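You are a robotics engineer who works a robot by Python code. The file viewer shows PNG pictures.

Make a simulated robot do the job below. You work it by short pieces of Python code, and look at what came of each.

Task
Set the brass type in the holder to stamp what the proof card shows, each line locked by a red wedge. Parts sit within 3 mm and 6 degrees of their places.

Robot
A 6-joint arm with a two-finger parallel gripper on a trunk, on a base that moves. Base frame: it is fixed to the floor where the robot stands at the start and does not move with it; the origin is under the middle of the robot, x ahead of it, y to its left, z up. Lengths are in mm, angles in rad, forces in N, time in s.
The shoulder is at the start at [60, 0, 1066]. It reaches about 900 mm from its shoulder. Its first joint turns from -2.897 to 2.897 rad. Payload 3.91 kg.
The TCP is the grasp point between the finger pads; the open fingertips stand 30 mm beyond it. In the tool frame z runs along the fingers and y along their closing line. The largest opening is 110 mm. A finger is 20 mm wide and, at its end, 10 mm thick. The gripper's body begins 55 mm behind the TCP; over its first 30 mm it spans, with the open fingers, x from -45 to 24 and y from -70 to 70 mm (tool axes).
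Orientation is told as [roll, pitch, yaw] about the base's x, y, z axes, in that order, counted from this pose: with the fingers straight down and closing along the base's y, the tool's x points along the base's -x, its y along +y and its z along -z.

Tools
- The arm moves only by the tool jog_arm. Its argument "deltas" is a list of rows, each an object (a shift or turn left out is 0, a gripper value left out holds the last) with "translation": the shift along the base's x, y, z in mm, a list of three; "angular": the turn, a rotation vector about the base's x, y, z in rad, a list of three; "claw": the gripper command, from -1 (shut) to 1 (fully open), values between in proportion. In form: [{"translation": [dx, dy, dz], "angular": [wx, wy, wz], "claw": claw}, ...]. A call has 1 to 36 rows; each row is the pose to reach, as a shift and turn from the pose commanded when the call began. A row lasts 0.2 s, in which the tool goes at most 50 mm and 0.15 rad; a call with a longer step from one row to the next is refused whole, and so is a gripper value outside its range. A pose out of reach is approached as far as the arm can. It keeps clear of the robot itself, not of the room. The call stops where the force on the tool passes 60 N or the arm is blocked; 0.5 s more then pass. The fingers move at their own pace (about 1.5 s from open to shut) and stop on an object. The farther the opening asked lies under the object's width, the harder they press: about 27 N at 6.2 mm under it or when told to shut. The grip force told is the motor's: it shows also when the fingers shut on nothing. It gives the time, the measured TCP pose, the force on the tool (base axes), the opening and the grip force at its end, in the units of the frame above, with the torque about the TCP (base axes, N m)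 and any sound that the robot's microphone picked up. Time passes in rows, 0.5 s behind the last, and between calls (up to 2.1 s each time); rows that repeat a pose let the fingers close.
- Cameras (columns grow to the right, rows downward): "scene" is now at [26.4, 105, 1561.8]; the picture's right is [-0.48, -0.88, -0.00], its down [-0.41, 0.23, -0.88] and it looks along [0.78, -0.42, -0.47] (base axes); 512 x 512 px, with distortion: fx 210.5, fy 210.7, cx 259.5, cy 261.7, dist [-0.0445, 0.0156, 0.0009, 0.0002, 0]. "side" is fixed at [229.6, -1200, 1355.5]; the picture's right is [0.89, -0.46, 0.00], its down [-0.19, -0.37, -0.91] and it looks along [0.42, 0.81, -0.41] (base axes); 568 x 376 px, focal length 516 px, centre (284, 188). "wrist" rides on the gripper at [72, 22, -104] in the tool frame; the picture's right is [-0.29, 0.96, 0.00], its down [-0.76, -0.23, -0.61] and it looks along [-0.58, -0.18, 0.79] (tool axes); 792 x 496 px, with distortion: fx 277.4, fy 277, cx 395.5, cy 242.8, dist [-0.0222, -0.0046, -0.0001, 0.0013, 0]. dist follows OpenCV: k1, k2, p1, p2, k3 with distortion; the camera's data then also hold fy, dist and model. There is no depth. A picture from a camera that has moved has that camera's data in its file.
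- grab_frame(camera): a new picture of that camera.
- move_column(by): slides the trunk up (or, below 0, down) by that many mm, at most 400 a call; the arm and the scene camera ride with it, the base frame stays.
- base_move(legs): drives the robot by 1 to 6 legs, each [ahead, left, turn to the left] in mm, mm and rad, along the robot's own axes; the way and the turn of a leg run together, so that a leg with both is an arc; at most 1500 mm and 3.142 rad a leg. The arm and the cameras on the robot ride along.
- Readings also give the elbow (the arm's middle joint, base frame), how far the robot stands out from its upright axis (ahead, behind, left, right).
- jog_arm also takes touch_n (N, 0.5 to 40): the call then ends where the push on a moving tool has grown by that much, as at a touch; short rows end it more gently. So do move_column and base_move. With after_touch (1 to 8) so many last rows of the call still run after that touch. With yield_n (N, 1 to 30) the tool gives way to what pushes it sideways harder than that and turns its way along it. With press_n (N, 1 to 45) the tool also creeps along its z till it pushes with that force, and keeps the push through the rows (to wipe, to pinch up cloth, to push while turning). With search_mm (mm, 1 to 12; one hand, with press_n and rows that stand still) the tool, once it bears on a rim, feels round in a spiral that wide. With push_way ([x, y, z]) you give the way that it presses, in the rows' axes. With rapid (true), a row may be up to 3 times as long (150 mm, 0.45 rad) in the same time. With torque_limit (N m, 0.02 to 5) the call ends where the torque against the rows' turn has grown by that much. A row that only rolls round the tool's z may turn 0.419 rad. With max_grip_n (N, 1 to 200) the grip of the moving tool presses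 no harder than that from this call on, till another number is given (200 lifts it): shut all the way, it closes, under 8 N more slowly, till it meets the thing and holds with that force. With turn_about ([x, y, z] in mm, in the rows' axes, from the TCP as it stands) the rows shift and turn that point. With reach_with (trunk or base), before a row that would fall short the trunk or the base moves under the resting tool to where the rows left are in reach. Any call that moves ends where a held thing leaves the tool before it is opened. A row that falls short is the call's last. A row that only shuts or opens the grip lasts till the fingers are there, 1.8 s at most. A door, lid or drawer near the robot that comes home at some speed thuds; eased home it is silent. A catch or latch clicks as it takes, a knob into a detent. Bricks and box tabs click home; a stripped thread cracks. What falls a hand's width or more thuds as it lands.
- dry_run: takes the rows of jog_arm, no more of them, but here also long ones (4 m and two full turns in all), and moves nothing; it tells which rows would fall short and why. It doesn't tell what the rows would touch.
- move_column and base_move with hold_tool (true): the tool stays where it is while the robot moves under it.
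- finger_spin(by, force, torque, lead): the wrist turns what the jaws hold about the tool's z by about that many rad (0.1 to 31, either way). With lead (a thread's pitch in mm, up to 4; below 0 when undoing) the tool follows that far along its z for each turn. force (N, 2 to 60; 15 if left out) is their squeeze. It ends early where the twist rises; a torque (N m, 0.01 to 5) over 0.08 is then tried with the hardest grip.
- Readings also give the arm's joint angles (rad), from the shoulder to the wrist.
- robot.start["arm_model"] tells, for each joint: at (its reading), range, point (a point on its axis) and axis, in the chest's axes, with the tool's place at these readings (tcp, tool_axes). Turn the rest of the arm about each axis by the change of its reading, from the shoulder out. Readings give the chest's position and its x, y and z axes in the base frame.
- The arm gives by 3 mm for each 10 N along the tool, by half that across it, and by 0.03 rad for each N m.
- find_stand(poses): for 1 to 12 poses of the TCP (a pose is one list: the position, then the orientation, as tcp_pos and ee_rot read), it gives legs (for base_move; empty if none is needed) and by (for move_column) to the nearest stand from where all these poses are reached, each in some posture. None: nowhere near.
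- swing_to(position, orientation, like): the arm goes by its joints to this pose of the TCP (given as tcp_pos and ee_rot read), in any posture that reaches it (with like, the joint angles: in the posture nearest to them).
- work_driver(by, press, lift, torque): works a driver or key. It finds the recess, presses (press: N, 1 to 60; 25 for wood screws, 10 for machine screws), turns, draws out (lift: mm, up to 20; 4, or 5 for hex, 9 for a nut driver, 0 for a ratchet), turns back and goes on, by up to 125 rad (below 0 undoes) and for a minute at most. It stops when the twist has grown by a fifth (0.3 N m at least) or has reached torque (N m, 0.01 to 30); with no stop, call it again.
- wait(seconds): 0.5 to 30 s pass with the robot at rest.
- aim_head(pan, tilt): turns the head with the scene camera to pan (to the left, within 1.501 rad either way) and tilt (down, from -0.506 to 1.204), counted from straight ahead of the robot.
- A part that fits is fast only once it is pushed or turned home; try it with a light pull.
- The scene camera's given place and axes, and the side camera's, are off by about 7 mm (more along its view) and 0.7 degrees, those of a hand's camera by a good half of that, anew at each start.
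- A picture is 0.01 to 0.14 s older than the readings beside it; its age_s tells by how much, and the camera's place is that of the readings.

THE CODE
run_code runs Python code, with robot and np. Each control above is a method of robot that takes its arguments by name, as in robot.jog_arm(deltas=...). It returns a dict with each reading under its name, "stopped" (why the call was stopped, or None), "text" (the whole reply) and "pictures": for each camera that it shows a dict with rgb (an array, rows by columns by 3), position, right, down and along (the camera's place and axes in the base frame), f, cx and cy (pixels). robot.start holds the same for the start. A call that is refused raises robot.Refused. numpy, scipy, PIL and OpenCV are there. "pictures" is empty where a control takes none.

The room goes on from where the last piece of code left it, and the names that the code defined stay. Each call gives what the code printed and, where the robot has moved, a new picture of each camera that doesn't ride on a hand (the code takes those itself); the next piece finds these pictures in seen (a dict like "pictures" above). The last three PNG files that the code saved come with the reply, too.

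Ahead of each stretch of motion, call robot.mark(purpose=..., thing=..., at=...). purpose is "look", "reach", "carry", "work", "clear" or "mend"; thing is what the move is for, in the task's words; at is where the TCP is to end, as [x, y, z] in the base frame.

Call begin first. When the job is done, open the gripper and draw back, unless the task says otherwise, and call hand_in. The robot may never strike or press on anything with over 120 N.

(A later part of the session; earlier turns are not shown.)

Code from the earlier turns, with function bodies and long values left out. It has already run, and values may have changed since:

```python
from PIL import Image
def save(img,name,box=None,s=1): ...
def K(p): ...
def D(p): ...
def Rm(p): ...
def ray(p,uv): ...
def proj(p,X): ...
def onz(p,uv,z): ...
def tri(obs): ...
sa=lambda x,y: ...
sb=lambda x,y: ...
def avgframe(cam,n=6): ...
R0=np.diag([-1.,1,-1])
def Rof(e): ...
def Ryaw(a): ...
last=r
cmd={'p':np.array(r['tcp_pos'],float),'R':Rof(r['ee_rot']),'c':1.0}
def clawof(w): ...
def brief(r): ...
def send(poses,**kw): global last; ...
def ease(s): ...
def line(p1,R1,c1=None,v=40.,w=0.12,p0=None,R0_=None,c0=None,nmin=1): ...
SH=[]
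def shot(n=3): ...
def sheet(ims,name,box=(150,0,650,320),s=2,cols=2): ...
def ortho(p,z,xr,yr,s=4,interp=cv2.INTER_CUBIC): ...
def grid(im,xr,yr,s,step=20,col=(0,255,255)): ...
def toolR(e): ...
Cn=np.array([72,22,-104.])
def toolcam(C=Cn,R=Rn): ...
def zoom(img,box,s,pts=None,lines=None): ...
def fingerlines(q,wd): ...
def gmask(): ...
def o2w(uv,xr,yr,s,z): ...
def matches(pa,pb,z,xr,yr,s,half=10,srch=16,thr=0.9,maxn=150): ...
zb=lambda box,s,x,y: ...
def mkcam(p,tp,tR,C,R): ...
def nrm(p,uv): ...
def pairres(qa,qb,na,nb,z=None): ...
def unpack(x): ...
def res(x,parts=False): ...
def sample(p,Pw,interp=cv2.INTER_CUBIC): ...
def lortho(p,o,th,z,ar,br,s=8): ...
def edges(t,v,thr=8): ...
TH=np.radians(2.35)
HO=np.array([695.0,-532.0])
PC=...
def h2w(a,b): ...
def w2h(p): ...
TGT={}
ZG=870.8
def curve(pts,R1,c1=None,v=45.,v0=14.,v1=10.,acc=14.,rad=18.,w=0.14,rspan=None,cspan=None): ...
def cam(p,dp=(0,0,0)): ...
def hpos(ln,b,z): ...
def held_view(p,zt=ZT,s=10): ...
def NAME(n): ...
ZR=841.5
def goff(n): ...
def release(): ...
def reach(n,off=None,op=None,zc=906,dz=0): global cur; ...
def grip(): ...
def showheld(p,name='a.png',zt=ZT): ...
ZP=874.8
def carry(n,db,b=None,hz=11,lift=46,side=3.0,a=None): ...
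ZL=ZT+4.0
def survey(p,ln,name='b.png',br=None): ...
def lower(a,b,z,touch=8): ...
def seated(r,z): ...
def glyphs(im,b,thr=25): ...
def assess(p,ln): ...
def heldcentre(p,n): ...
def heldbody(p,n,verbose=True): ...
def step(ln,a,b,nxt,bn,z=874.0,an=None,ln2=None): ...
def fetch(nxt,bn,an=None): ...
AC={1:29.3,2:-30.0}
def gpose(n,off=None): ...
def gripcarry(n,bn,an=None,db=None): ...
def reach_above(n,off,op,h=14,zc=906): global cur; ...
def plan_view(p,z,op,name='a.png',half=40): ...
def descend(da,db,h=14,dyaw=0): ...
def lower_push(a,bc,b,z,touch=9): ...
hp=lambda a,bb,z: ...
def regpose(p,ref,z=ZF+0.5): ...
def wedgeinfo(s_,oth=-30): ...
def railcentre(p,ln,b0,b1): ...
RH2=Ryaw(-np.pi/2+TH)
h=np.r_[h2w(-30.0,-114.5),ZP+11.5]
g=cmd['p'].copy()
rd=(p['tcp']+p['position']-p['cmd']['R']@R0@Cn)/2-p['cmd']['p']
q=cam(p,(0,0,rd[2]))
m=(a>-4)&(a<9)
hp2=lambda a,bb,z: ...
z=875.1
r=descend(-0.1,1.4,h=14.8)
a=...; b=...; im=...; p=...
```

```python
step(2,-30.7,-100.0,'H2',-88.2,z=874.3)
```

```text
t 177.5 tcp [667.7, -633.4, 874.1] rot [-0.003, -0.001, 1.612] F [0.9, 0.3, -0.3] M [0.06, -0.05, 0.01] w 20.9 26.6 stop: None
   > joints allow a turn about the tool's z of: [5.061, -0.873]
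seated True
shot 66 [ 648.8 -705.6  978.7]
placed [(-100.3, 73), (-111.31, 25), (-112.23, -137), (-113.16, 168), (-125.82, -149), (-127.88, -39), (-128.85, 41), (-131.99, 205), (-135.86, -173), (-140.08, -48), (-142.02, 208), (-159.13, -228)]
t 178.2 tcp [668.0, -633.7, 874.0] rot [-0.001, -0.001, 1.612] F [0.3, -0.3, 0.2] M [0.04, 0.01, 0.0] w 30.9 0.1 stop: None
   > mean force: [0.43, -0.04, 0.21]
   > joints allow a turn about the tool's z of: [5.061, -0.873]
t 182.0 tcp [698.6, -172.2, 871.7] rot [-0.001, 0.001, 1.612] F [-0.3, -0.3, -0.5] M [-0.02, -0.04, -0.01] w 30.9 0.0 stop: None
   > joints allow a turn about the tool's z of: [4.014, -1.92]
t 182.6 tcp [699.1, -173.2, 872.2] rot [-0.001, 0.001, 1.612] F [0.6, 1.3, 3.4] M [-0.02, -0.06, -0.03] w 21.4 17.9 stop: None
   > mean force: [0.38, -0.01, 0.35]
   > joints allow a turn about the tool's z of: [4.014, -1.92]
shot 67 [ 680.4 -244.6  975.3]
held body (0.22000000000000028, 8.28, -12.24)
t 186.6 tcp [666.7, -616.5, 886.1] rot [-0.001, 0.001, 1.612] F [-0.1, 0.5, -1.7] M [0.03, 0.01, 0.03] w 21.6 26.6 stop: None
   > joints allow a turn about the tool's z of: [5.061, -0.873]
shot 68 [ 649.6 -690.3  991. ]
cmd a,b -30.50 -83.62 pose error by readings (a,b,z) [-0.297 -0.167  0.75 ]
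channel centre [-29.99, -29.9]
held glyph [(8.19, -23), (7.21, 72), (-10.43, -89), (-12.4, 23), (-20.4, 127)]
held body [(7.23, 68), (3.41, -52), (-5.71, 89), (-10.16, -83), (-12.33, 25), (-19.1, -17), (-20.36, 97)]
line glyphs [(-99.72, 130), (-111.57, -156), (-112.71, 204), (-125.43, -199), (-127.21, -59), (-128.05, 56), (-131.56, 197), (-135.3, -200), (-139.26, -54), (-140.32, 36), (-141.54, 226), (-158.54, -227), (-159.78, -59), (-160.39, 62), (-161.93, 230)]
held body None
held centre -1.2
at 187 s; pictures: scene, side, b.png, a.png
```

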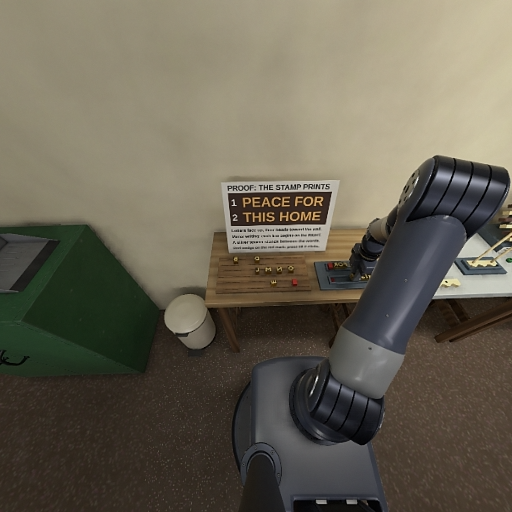

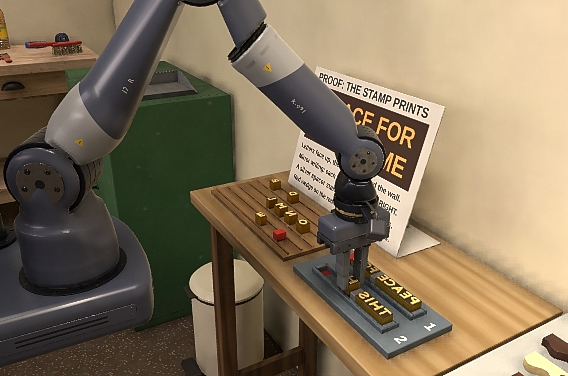

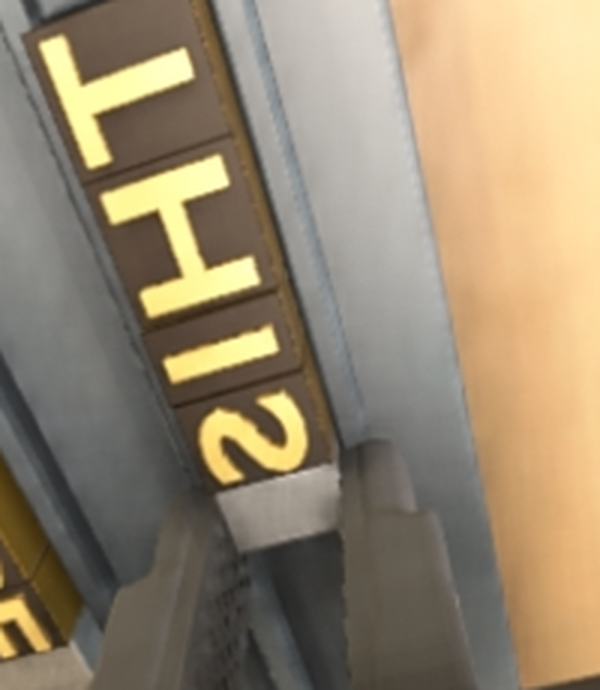

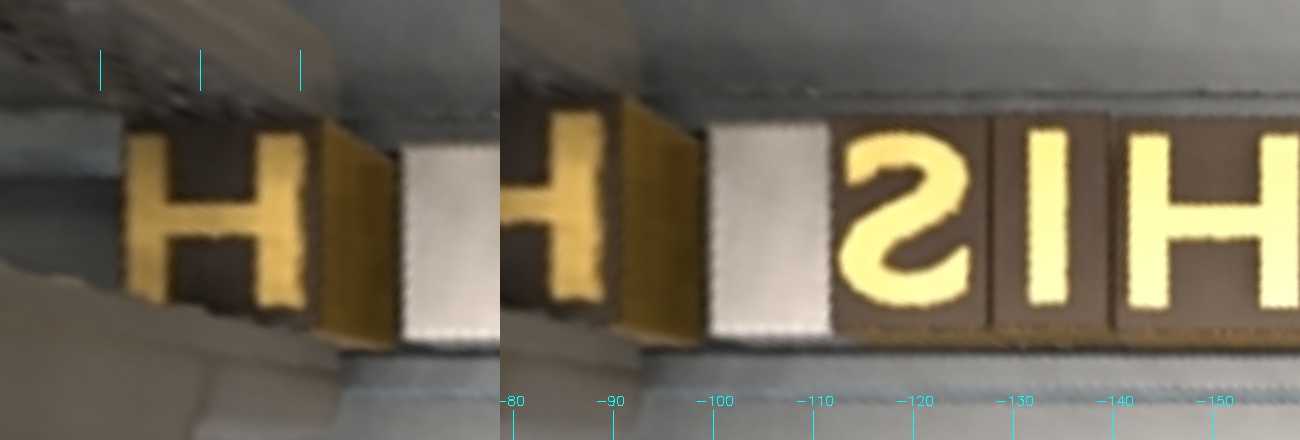

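```python
AC[2]=-30.2
step(2,-30.0,-87.3,'O2',-67.2,z=875.4)
```

```text
t 187.9 tcp [668.4, -620.7, 878.1] rot [-0.001, 0.001, 1.614] F [-0.3, 0.2, 0.1] M [-0.01, 0.04, -0.03] w 21.6 27.0 stop: None
   > joints allow a turn about the tool's z of: [5.061, -0.873]
seated True
shot 69 [ 649.3 -693.8  980.2]
placed [(-79.95, 59), (-97.06, -76), (-100.32, 98), (-111.89, -134), (-113.06, 186), (-125.63, -176), (-127.55, -47), (-128.4, 53), (-131.76, 223), (-135.46, -195), (-139.61, -61), (-140.54, 52), (-141.74, 230)]
t 188.5 tcp [667.5, -621.1, 874.9] rot [-0.001, 0.001, 1.614] F [0.1, 0.0, 1.0] M [-0.03, -0.01, 0.02] w 31.4 0.2 stop: None
   > mean force: [0.04, 0.17, -0.27]
   > joints allow a turn about the tool's z of: [5.061, -0.873]
t 191.1 tcp [709.3, -381.2, 870.7] rot [-0.001, 0.001, 1.612] F [-0.8, 0.2, -0.6] M [0.0, -0.02, -0.02] w 31.4 0.0 stop: None
   > joints allow a turn about the tool's z of: [4.538, -1.396]
t 192.3 tcp [708.8, -381.3, 870.2] rot [-0.001, 0.002, 1.613] F [-0.7, -0.5, 0.4] M [-0.01, -0.02, 0.01] w 21.5 26.7 stop: None
   > mean force: [0.08, -0.06, 0.29]
   > joints allow a turn about the tool's z of: [4.538, -1.396]
shot 70 [ 690.1 -453.7  973.4]
held body None
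t 194.6 tcp [665.8, -598.6, 886.9] rot [-0.001, 0.0, 1.613] F [-0.1, -0.6, -0.9] M [0.01, 0.0, 0.02] w 21.3 26.6 stop: None
   > joints allow a turn about the tool's z of: [5.061, -0.873]
shot 71 [ 648.6 -671.4  991.6]
cmd a,b -30.20 -63.75 pose error by readings (a,b,z) [-0.792 -1.613  1.45 ]
channel centre [-30.38, -30.44]
held glyph [(10.99, -27), (10.27, 77), (5.38, -30), (-2.56, 22), (-3.36, 34), (-8.75, -66), (-11.15, 21), (-18.78, 143)]
held body [(11.06, -14), (9.9, 46), (6.41, -28), (-4.34, 44), (-8.46, -44), (-11.12, 33), (-14.63, -13), (-17.52, -13), (-18.78, 122), (-22.42, -81)]
line glyphs [(-78.19, 131), (-81.59, -50), (-91.72, 26), (-95.12, -159), (-98.01, 135), (-109.77, -179), (-111.38, 178), (-123.97, -207), (-125.58, -51), (-126.42, 53), (-130.15, 219), (-133.79, -218), (-137.6, -63), (-138.66, 54), (-140.11, 253)]
held body (0.38999999999999846, 11.07, -11.12)
held centre 0.38
at 195 s; pictures: scene, side, b.png, a.png
```

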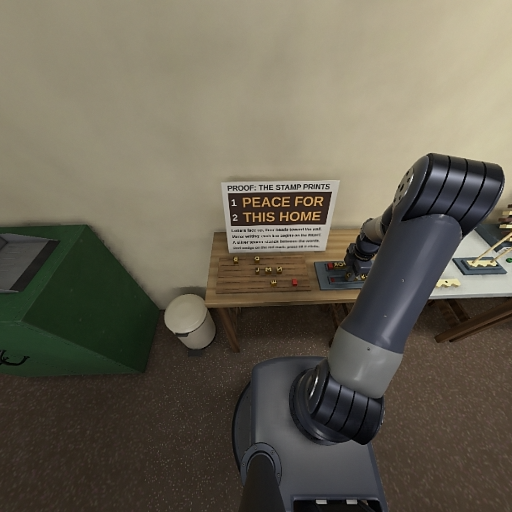

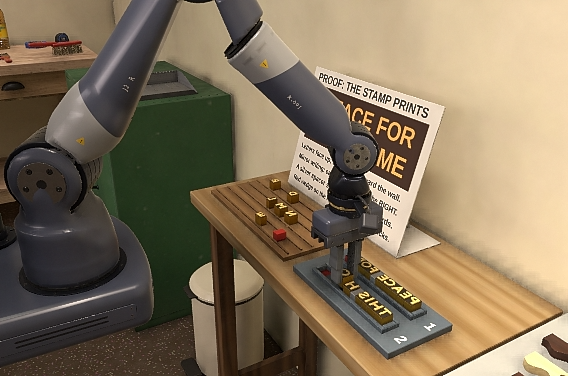

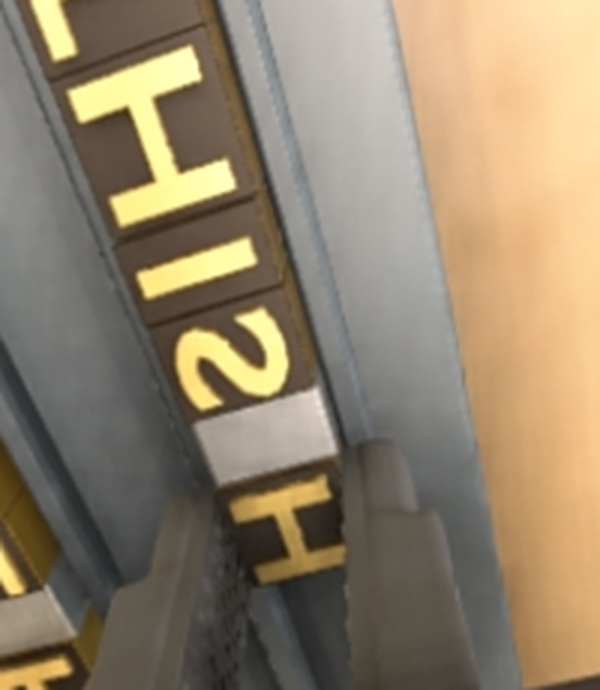

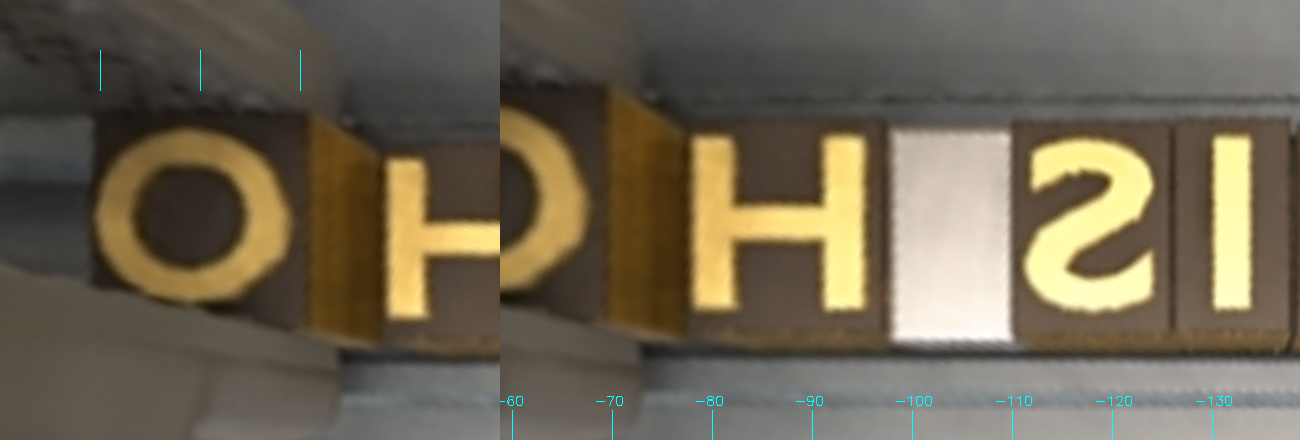

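```python
step(2,-30.3,-66.3,'M',-44.0,z=873.8)
```

```text
t 195.8 tcp [666.5, -600.6, 873.4] rot [-0.001, 0.0, 1.613] F [0.2, 0.6, -1.3] M [0.02, -0.01, -0.02] w 21.3 26.7 stop: None
   > joints allow a turn about the tool's z of: [5.061, -0.873]
seated True
shot 72 [ 647.6 -674.6  978.9]
placed [(-56.9, 58), (-75.06, -75), (-78.34, 166), (-81.71, -29), (-92.07, 30), (-95.56, -134), (-97.27, -25), (-98.62, 141), (-110.28, -206), (-111.86, 218), (-124.42, -229), (-126.01, -46)]
t 196.6 tcp [666.9, -600.7, 873.3] rot [-0.001, 0.0, 1.613] F [0.2, 0.6, -0.4] M [-0.01, 0.01, 0.03] w 30.4 0.0 stop: None
   > mean force: [-0.08, -0.01, -0.24]
   > joints allow a turn about the tool's z of: [5.061, -0.873]
t 199.2 tcp [705.1, -291.6, 871.2] rot [-0.001, 0.002, 1.613] F [0.4, -1.2, -0.4] M [-0.03, 0.01, 0.01] w 30.4 0.0 stop: None
   > joints allow a turn about the tool's z of: [4.363, -1.571]
t 200.5 tcp [705.6, -291.7, 871.5] rot [0.001, 0.004, 1.613] F [-0.5, 0.0, 0.5] M [-0.01, 0.02, 0.05] w 21.8 27.3 stop: None
   > mean force: [-0.24, -0.01, 0.1]
   > joints allow a turn about the tool's z of: [4.363, -1.571]
shot 73 [ 688.  -364.3  976.7]
held body None
t 203.1 tcp [665.7, -575.6, 885.5] rot [0.001, 0.002, 1.613] F [0.1, -0.3, -1.1] M [0.02, 0.03, -0.01] w 21.8 27.0 stop: None
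   > joints allow a turn about the tool's z of: [4.887, -0.873]
shot 74 [ 647.8 -647.3  990.3]
cmd a,b -30.20 -41.00 pose error by readings (a,b,z) [-0.276 -0.815  0.1  ]
channel centre [-29.74, -29.76]
held glyph [(10.11, 89), (6.38, -48), (-6.64, 42), (-11.1, -99), (-20.26, 154)]
held body [(10.1, 74), (5.95, -52), (-6.1, 78), (-11.13, -100), (-13.17, 20), (-20.53, 77), (-22.15, 21), (-23.89, -49)]
line glyphs [(-56.98, 137), (-75.43, -162), (-77.15, -28), (-78.7, 185), (-95.85, -215), (-97.1, -31), (-98.13, 192), (-109.95, -224), (-110.82, 31), (-112.26, 211)]
held body (0.5499999999999986, 11.48, -13.17)
held centre -0.44
at 203 s; pictures: scene, side, b.png, a.png
```

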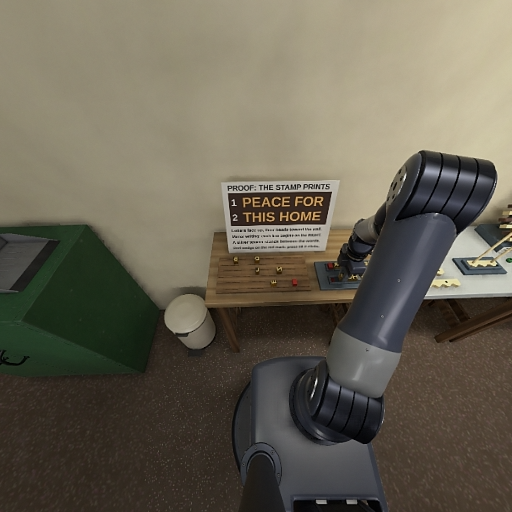

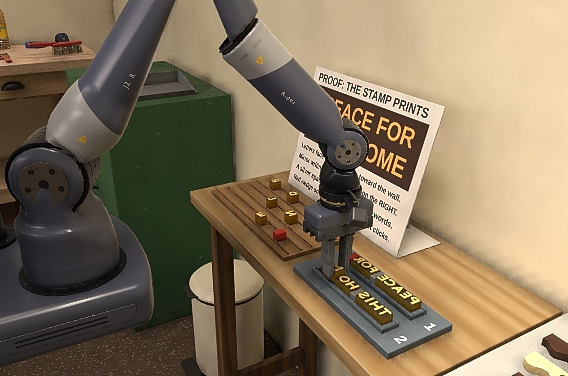

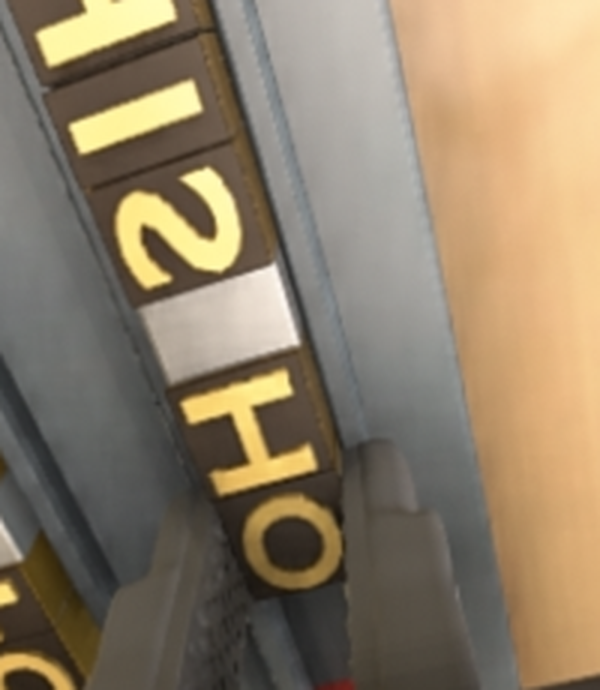

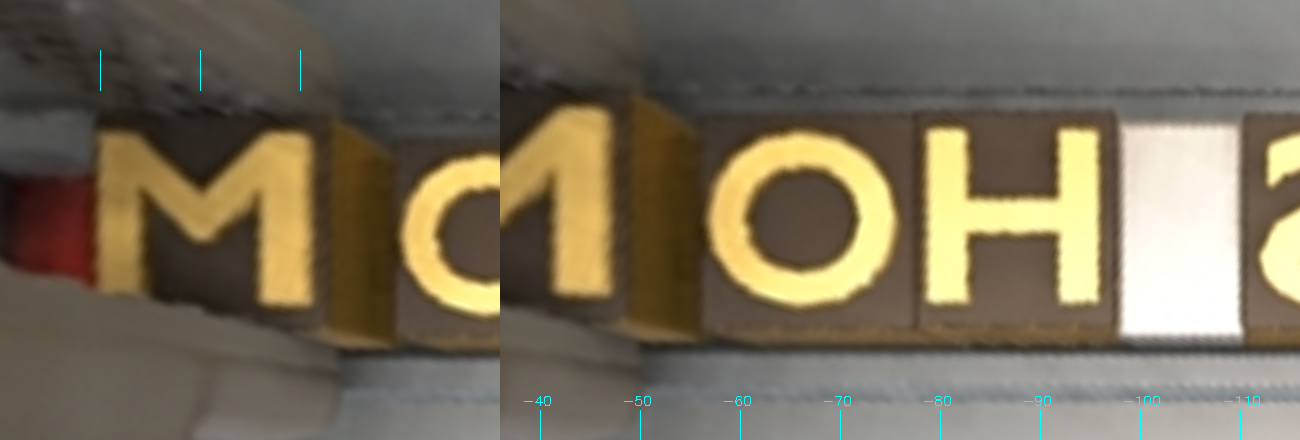

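```python
step(2,-29.8,-43.8,None,None,z=875.6)
if last['grip_width']>28:
    reach('E3',off=4.4); p=shot(); showheld(p); print(heldbody(p,'E3'))
```

```text
t 204.4 tcp [666.3, -577.3, 876.9] rot [0.001, 0.002, 1.613] F [-1.3, 0.2, -0.8] M [-0.03, 0.01, 0.0] w 21.8 26.3 stop: None
   > joints allow a turn about the tool's z of: [4.887, -0.873]
seated True
shot 75 [ 648.8 -651.3  980. ]
placed [(-33.37, 57), (-36.79, -31), (-50.03, 42), (-53.84, -78), (-54.46, -79), (-57.5, 162), (-75.89, -185), (-77.77, -32), (-79.22, 198), (-96.31, -205), (-97.7, -35), (-98.75, 194)]
t 205.2 tcp [666.6, -577.4, 876.8] rot [0.003, 0.002, 1.614] F [0.0, -0.1, -0.6] M [-0.01, 0.01, -0.01] w 30.5 0.0 stop: None
   > mean force: [-0.12, 0.01, -0.36]
   > joints allow a turn about the tool's z of: [4.887, -0.873]
t 208.4 tcp [649.1, -310.9, 870.7] rot [-0.001, 0.002, 0.107] F [0.2, -0.4, -0.5] M [-0.03, 0.01, -0.01] w 30.5 0.1 stop: None
   > joints allow a turn about the tool's z of: [2.793, -3.142]
shot 76 [ 575.7 -297.3  974.4]
held edges (8.9, 10.2) [(18.73, 7), (18.09, 8), (16.44, 6), (8.66, -6), (4.85, -51), (3.55, 35), (2.08, 11), (1.57, 7), (0.73, 6), (0.06, 13), (-0.37, 13), (-1.29, 7), (-1.79, 18), (-2.39, 15), (-2.9, 6), (-4.83, 21), (-6.84, 24), (-7.24, 21), (-8.9, -72), (-10.72, 36), (-11.82, -13), (-14.06, -20), (-16.1, 45), (-20.44, -14), (-21.47, 17), (-23.23, 8), (-24.4, -64), (-25.45, 62)]
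held edges (-3, 8) [(18.17, 6), (4.98, -26), (3.35, 37), (-4.47, 84), (-7.4, 9), (-9.24, -105), (-10.95, 56), (-11.84, -9), (-12.65, 7), (-13.96, -17), (-16.06, -9), (-17.4, -7), (-18.59, 19), (-20.92, 17), (-22.85, 9), (-23.85, -53), (-24.94, 62)]
held body (0.5600000000000002, 5.0, -10.96)
-2.5800000000000005
at 208 s; pictures: scene, side, b.png, a.png
```

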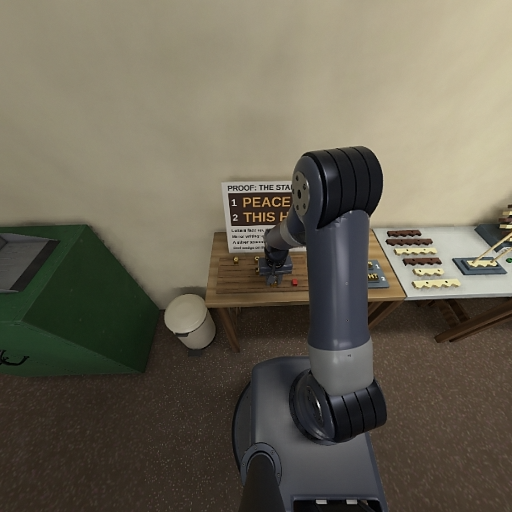

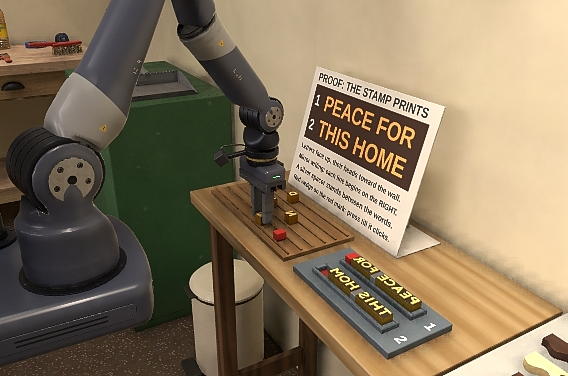

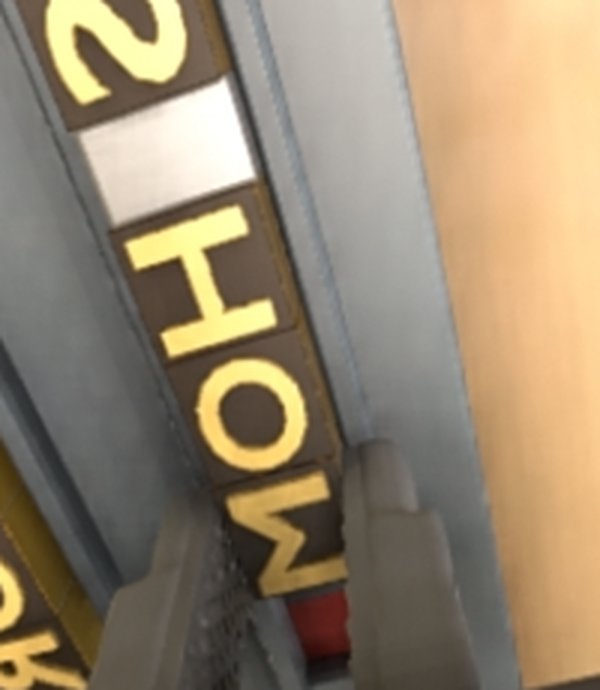

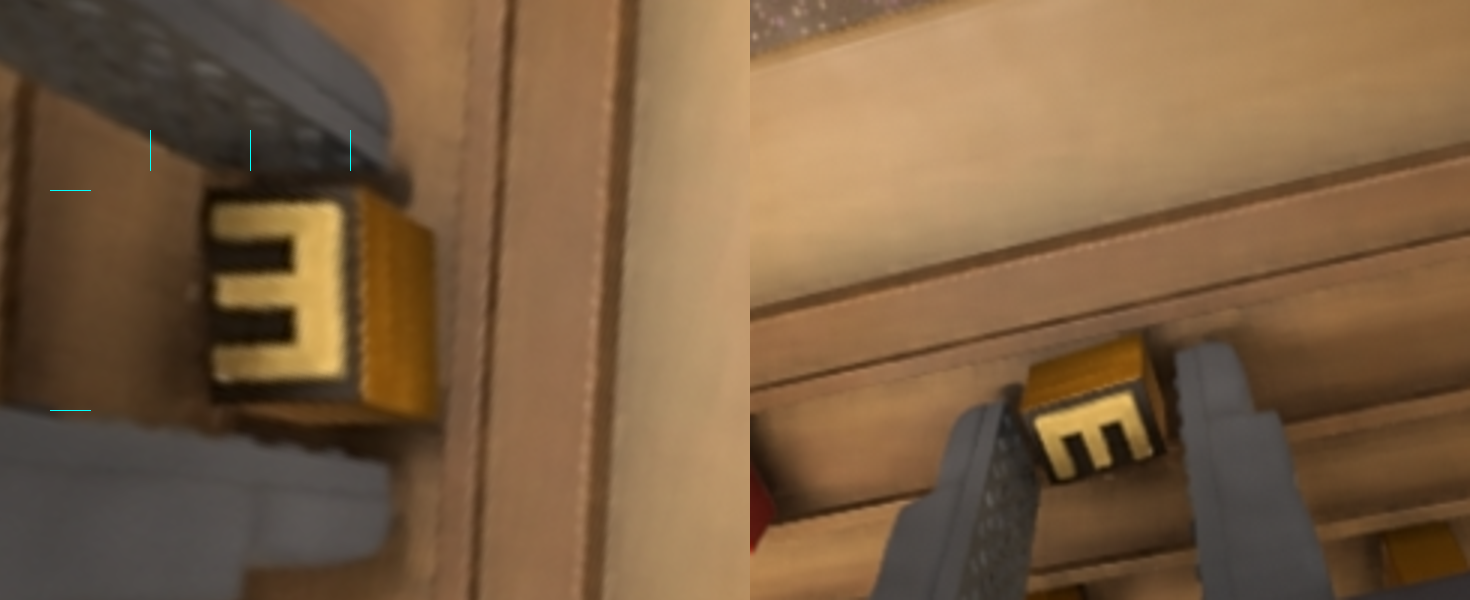

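```python
p=gripcarry('E3',-23.8,db=-2.7)
q=cam(p)
for a0 in (30,-30):
    im,a,b=lortho(q,HO,TH,ZR,(a0-2,a0+8),(-25,15)); print(a0,edges(b,im[...,1].mean(0),8))
sheet([p['rgb']],'b.png',box=(230,30,530,300),s=3.4)
```

```text
t 209.0 tcp [650.5, -311.5, 870.8] rot [-0.001, 0.003, 0.107] F [0.2, 0.5, 0.6] M [0.05, 0.03, 0.01] w 21.5 18.8 stop: None
   > mean force: [0.31, 0.21, -0.09]
   > joints allow a turn about the tool's z of: [2.793, -3.142]
shot 77 [ 576.5 -296.5  974.3]
t 212.4 tcp [667.1, -552.1, 884.9] rot [0.0, 0.0, 1.61] F [1.0, 0.4, -1.6] M [-0.02, -0.01, -0.04] w 21.4 26.8 stop: None
   > joints allow a turn about the tool's z of: [4.887, -1.047]
shot 78 [ 647.8 -625.7  989.1]
cmd a,b -30.20 -18.10 pose error by readings (a,b,z) [ 1.348 -1.212 -0.8  ]
channel centre [-30.72, -30.68]
held glyph [(3.86, -33), (2.51, 78), (-9.92, -91), (-12.06, 18), (-17.06, -29), (-18.15, 138)]
held body [(6.22, -17), (2.6, 39), (-5.24, 69), (-10.0, -89), (-12.0, 28), (-16.98, -18), (-18.21, 119), (-22.2, -62)]
line glyphs [(-32.38, 54), (-48.63, 28), (-52.65, -155), (-56.01, 175), (-74.4, -215), (-76.0, -45), (-76.71, 31), (-77.84, 215), (-94.94, -228), (-96.75, 202)]
held body None
held centre -3.65
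30 [(7.86, -8), (-10.7, -44), (-12.5, 39), (-14.45, 25), (-16.18, 26), (-17.01, 25), (-18.5, 21), (-21.12, -36), (-22.25, -27), (-24.43, -13)]
-30 [(2.51, -22), (-1.74, 28), (-11.09, 52), (-16.76, -65), (-19.19, 15)]
at 212 s; pictures: scene, side, a.png, b.png
```

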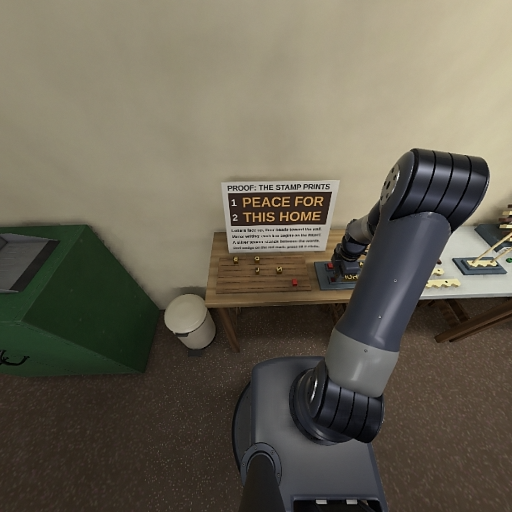

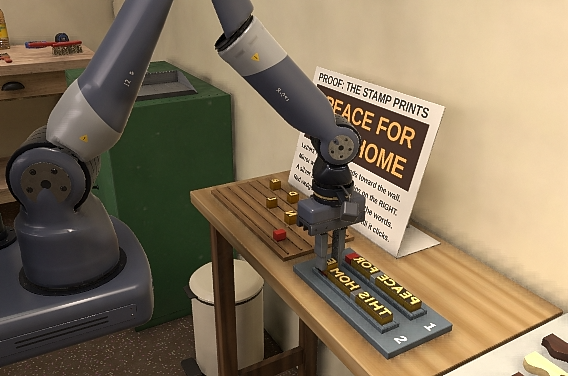

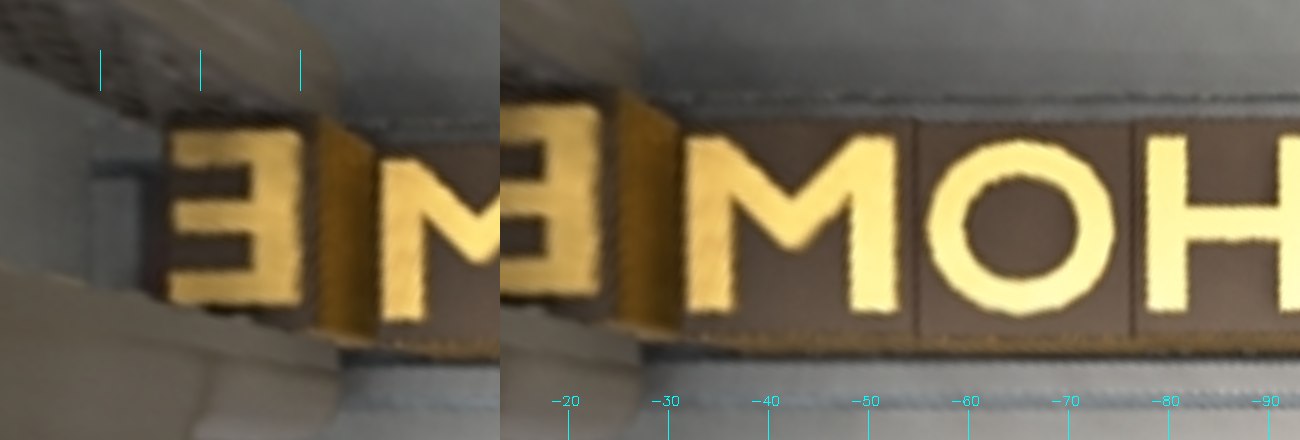

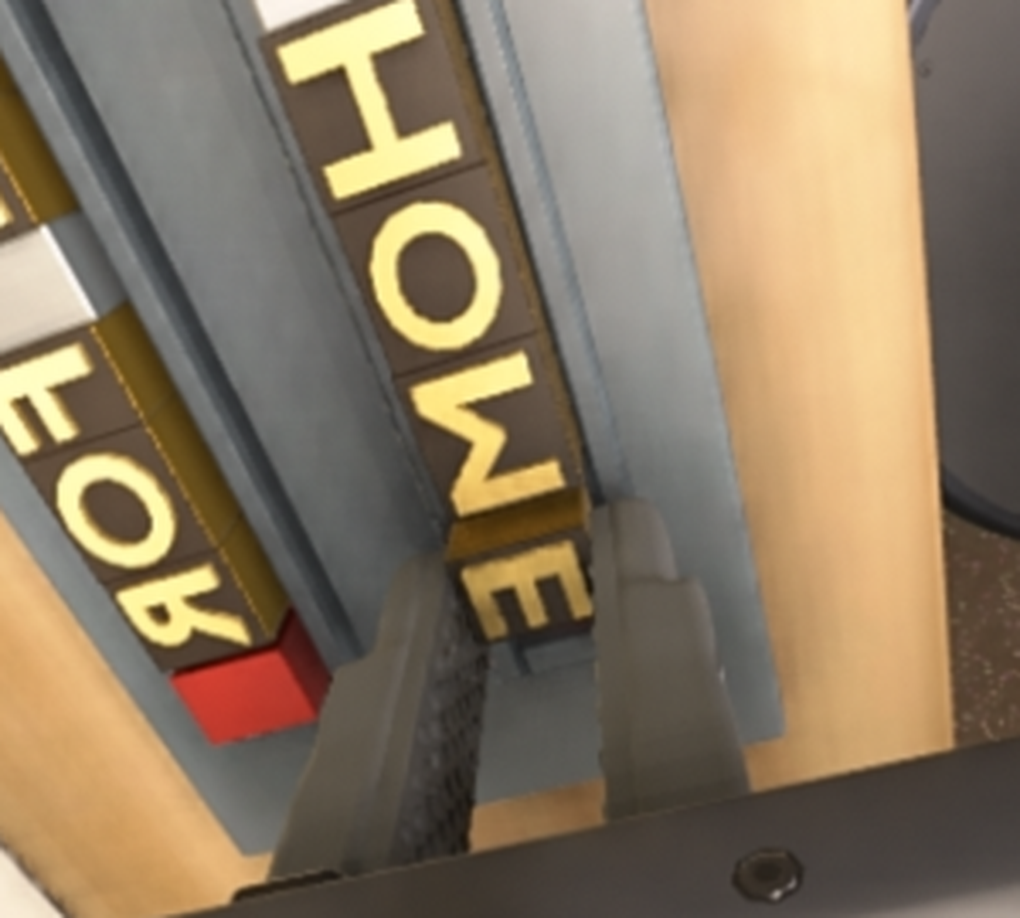

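```python
r=lower_push(-30.6,-18.9,-21.9,874.9,touch=13)
pl=shot(); 
def l2info(s_):
    rd=(s_['tcp']+s_['position']-s_['cmd']['R']@R0@Cn)/2; dz=rd[2]-s_['cmd']['p'][2]; q=cam(s_,(0,0,dz)); ta,tb=w2h(s_['cmd']['p'])
    print('cmd',ta.round(2),tb.round(2),s_['cmd']['p'][2],'read',w2h(rd),rd[2])
    im,a,b=lortho(q,HO,TH,ZL,(-39,-21),(-95,-10)); print('  line2',glyphs(im,b,100))
    im,a,b=lortho(q,HO,TH,ZL,(21,39),(-75,-15)); print('  line1',glyphs(im,b,80))
    im,a,b=lortho(q,HO,TH,ZR,(-30,-23),(-12,15)); print('  end2',edges(b,im[...,1].mean(0),6))
    im,a,b=lortho(q,HO,TH,ZL-3,(24,36),(-25,10)); print('  wedge1',edges(b,im[...,0].mean(0).astype(float)-im[...,1].mean(0),10))
    print('  channel',railcentre(s_,2,tb-30,tb-22))
l2info(SH[78]); l2info(pl)
sheet([pl['rgb']],'b.png',box=(230,30,530,300),s=3.4)
```

```text
t 213.9 tcp [664.6, -555.3, 875.4] rot [-0.001, -0.001, 1.61] F [0.8, 2.2, -0.3] M [0.03, -0.02, -0.02] w 21.4 26.0 stop: None
   > joints allow a turn about the tool's z of: [4.887, -1.047]
shot 79 [ 646.  -627.6  978. ]
cmd -30.2 -18.1 885.8 read [-28.852 -19.312] 885.0
  line2 [(-32.11, 125), (-52.87, -156), (-56.19, 178), (-74.48, -217), (-77.9, 219), (-94.73, -143)]
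  line1 [(-21.42, 105), (-35.68, -139), (-38.74, 158), (-57.26, -159), (-60.49, 181), (-72.08, -200), (-74.07, 117)]
  end2 [(2.02, -23), (-2.31, 37), (-11.44, 44)]
  wedge1 [(-0.34, 53), (-16.64, -54)]
  channel -30.71
cmd -30.6 -21.9 874.9 read [-31.104 -21.772] 874.7
  line2 [(-34.42, 177), (-55.18, -181), (-58.47, 201), (-76.78, -212), (-80.25, 240)]
  line1 [(-21.89, 114), (-36.71, -143), (-39.92, 187), (-58.39, -187), (-61.52, 209), (-73.17, -214)]
  end2 [(0.73, -33), (-11.59, 37)]
  wedge1 [(-1.45, 47), (-17.67, -48)]
  channel -30.159999999999997
at 214 s; pictures: scene, side, b.png
```

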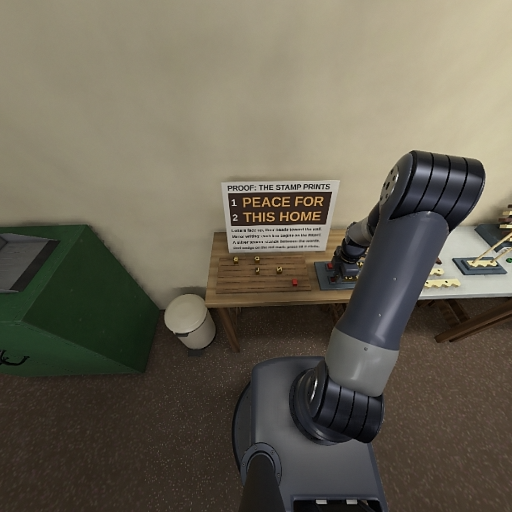

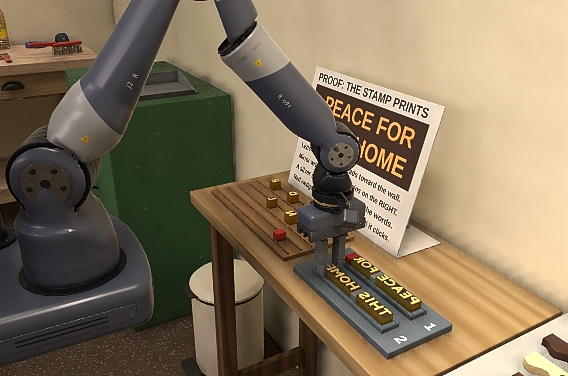

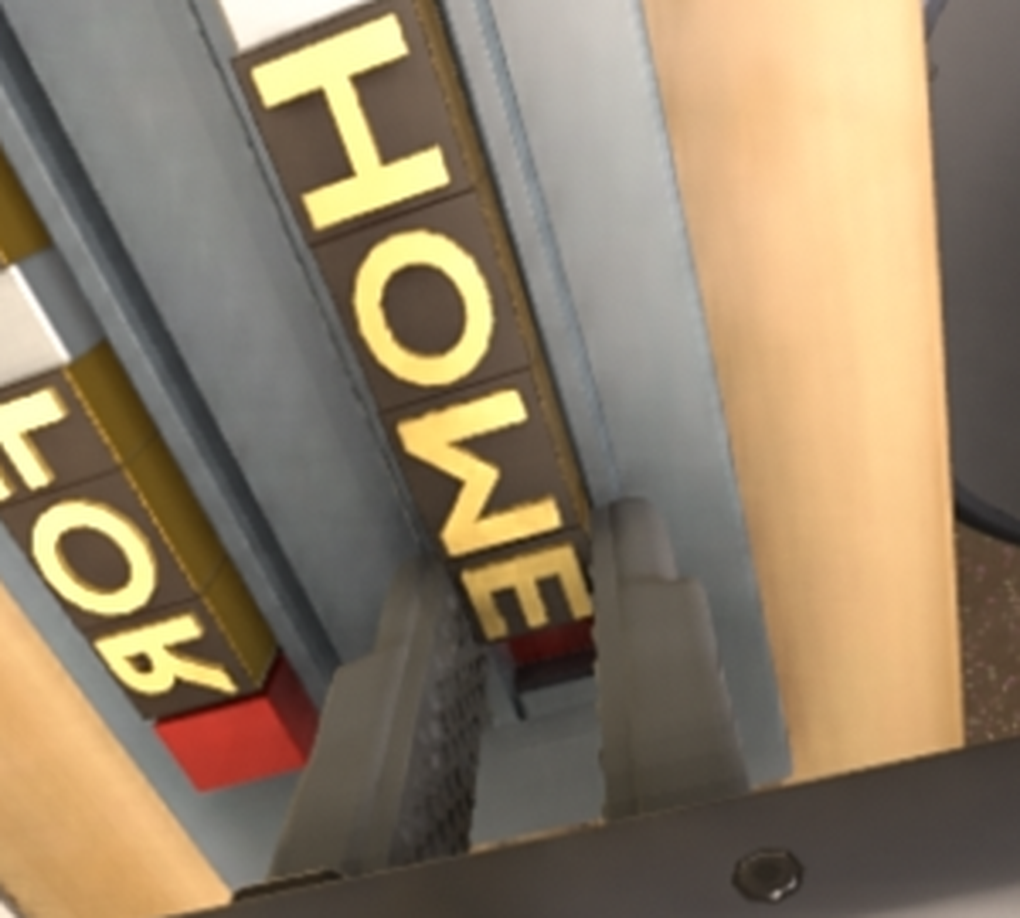

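```python
release(); reach('W2',off=3.8); grip(); pg=shot()
im,a,b=held_view(pg,846); e0=edges(b,im[(a>-4)&(a<9)][...,0].mean(0),8); print(e0)
near=[t[0] for t in e0 if t[1]<0 and -14<t[0]<-7]; near=near[0] if near else -11.0
print('near edge',near)
TGT['W2']=(2,-2.9-3.1); carry('W2',-3.1+(near+11.0),side=0.5,a=-30.1,hz=12); p=shot(); l2info(p)
im,a,b=held_view(p,846); print('held',edges(b,im[(a>-4)&(a<9)][...,0].mean(0),8)[:5],edges(b,im[(a>-4)&(a<9)][...,1].mean(0),8)[:4])
sheet([p['rgb']],'b.png',box=(230,30,530,300),s=3.4)
```

```text
t 214.6 tcp [664.8, -557.0, 874.8] rot [-0.001, -0.002, 1.616] F [-0.1, 0.3, -0.2] M [0.05, -0.04, 0.02] w 31.5 0.1 stop: None
   > mean force: [0.44, 0.81, 0.14]
   > joints allow a turn about the tool's z of: [4.887, -1.047]
t 216.5 tcp [651.6, -387.8, 870.2] rot [-0.001, 0.0, 1.616] F [1.0, 0.0, -0.2] M [-0.02, 0.02, 0.02] w 31.5 0.1 stop: None
   > joints allow a turn about the tool's z of: [4.538, -1.396]
t 217.0 tcp [652.9, -388.3, 870.9] rot [-0.001, 0.0, 1.616] F [0.1, -0.6, 0.1] M [-0.01, -0.01, 0.0] w 21.3 15.7 stop: None
   > mean force: [-0.09, 0.23, 0.39]
   > joints allow a turn about the tool's z of: [4.538, -1.396]
shot 80 [ 633.1 -461.6  975.3]
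[(7.33, 8), (5.66, 19), (-9.26, -16), (-10.12, -11), (-15.32, -17), (-18.29, 10)]
near edge -9.26
t 218.8 tcp [665.0, -539.0, 887.2] rot [0.001, 0.0, 1.616] F [0.1, 0.3, -0.2] M [0.04, 0.02, -0.03] w 21.3 26.8 stop: None
   > joints allow a turn about the tool's z of: [4.887, -1.047]
shot 81 [ 645.8 -611.3  989.8]
cmd -30.1 -4.14 886.8 read [-30.336  -5.49 ] 886.5
  line2 [(-17.06, 126), (-29.43, -139), (-32.61, 187), (-53.38, -173), (-56.81, 209), (-75.14, -203), (-78.61, 244)]
  line1 [(-20.82, 114), (-35.05, -163), (-38.41, 169), (-56.82, -180), (-60.21, 195), (-71.75, -210), (-73.57, 120)]
  end2 [(14.16, -20), (-4.01, -20), (-11.63, 32)]
  wedge1 [(0.36, 65), (-15.98, -61)]
  channel -30.83
held [(7.34, 10), (5.59, 20), (-9.4, -27), (-12.15, -15), (-14.58, -14)] [(6.5, -26), (-9.23, -22), (-16.2, 55), (-23.76, 53)]
at 219 s; pictures: scene, side, b.png
```

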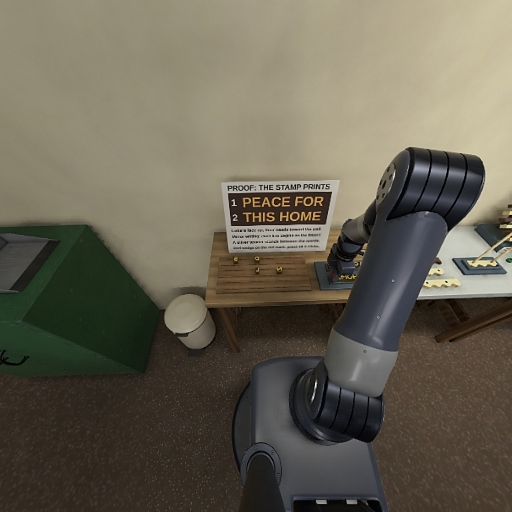

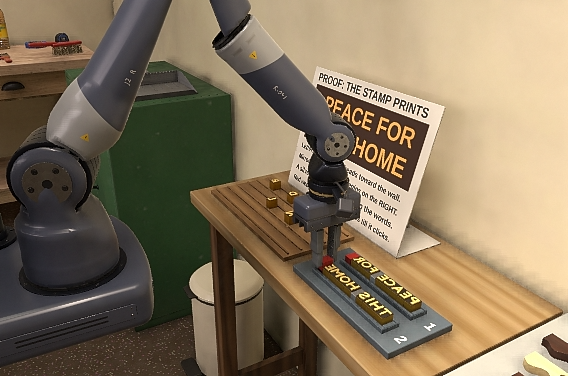

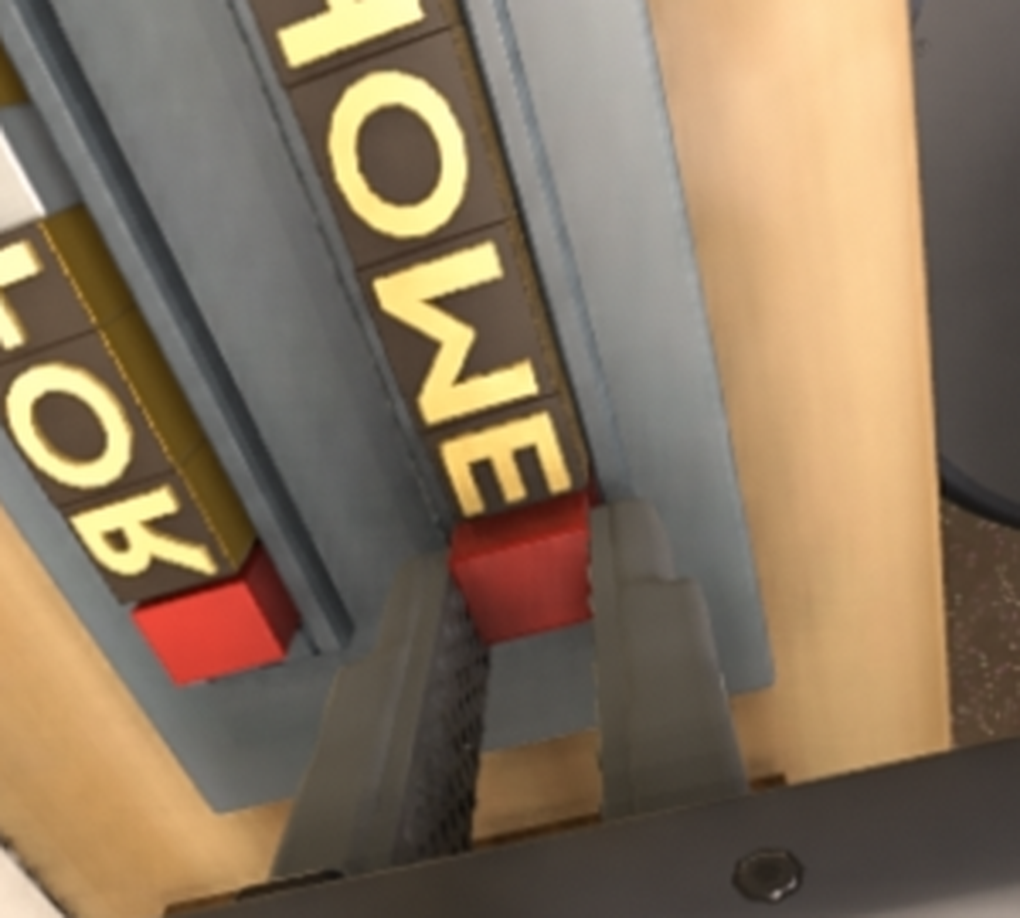

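```python
A_,B_=-30.6,-3.5
robot.mark(purpose='work',thing='red wedge',at=np.r_[h2w(A_,B_),874.8].tolist())
r=send([hp(A_,B_,884.5),hp(A_,B_,881),hp(A_,B_,877.5),hp(A_,B_,874.5),hp(A_,B_,871),hp(A_,B_,867.5),hp(A_,B_,864.5),hp(A_,B_,863.5),hp(A_,B_,863.5)],touch_n=36)
p=shot(); l2info(p)
im,a,b=held_view(p,846); print('held',edges(b,im[(a>-4)&(a<9)][...,0].mean(0),8)[:5])
sheet([p['rgb']],'b.png',box=(230,30,530,300),s=3.4)
```

```text
t 220.8 tcp [664.3, -539.1, 874.7] rot [-0.004, 0.006, 1.613] F [-1.7, -1.3, 28.3] M [-0.09, 0.1, -0.02] w 20.8 26.2 stop: None
   > joints allow a turn about the tool's z of: [4.887, -1.047]
   > heard: snap
shot 82 [ 644.8 -611.3  979.5]
cmd -30.6 -3.5 863.5 read [-31.187  -5.505] 875.1
  line2 [(-16.88, 140), (-29.4, -145), (-32.56, 189), (-53.4, -190), (-56.8, 209), (-75.09, -224), (-78.55, 266), (-91.34, -198), (-91.85, 197), (-93.74, -333)]
  line1 [(-20.78, 136), (-35.15, -172), (-38.41, 214), (-56.71, -228), (-60.14, 221), (-71.68, -232), (-73.38, 123)]
  end2 [(9.26, -25), (7.68, 8), (-8.76, -47), (-10.4, 43), (-11.61, 68)]
  wedge1 [(0.41, 68), (-15.97, -65)]
  channel -31.75
held [(6.33, 30), (-9.4, -84), (-12.05, 75), (-20.27, 102), (-24.4, -166)]
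at 221 s; pictures: scene, side, b.png
```

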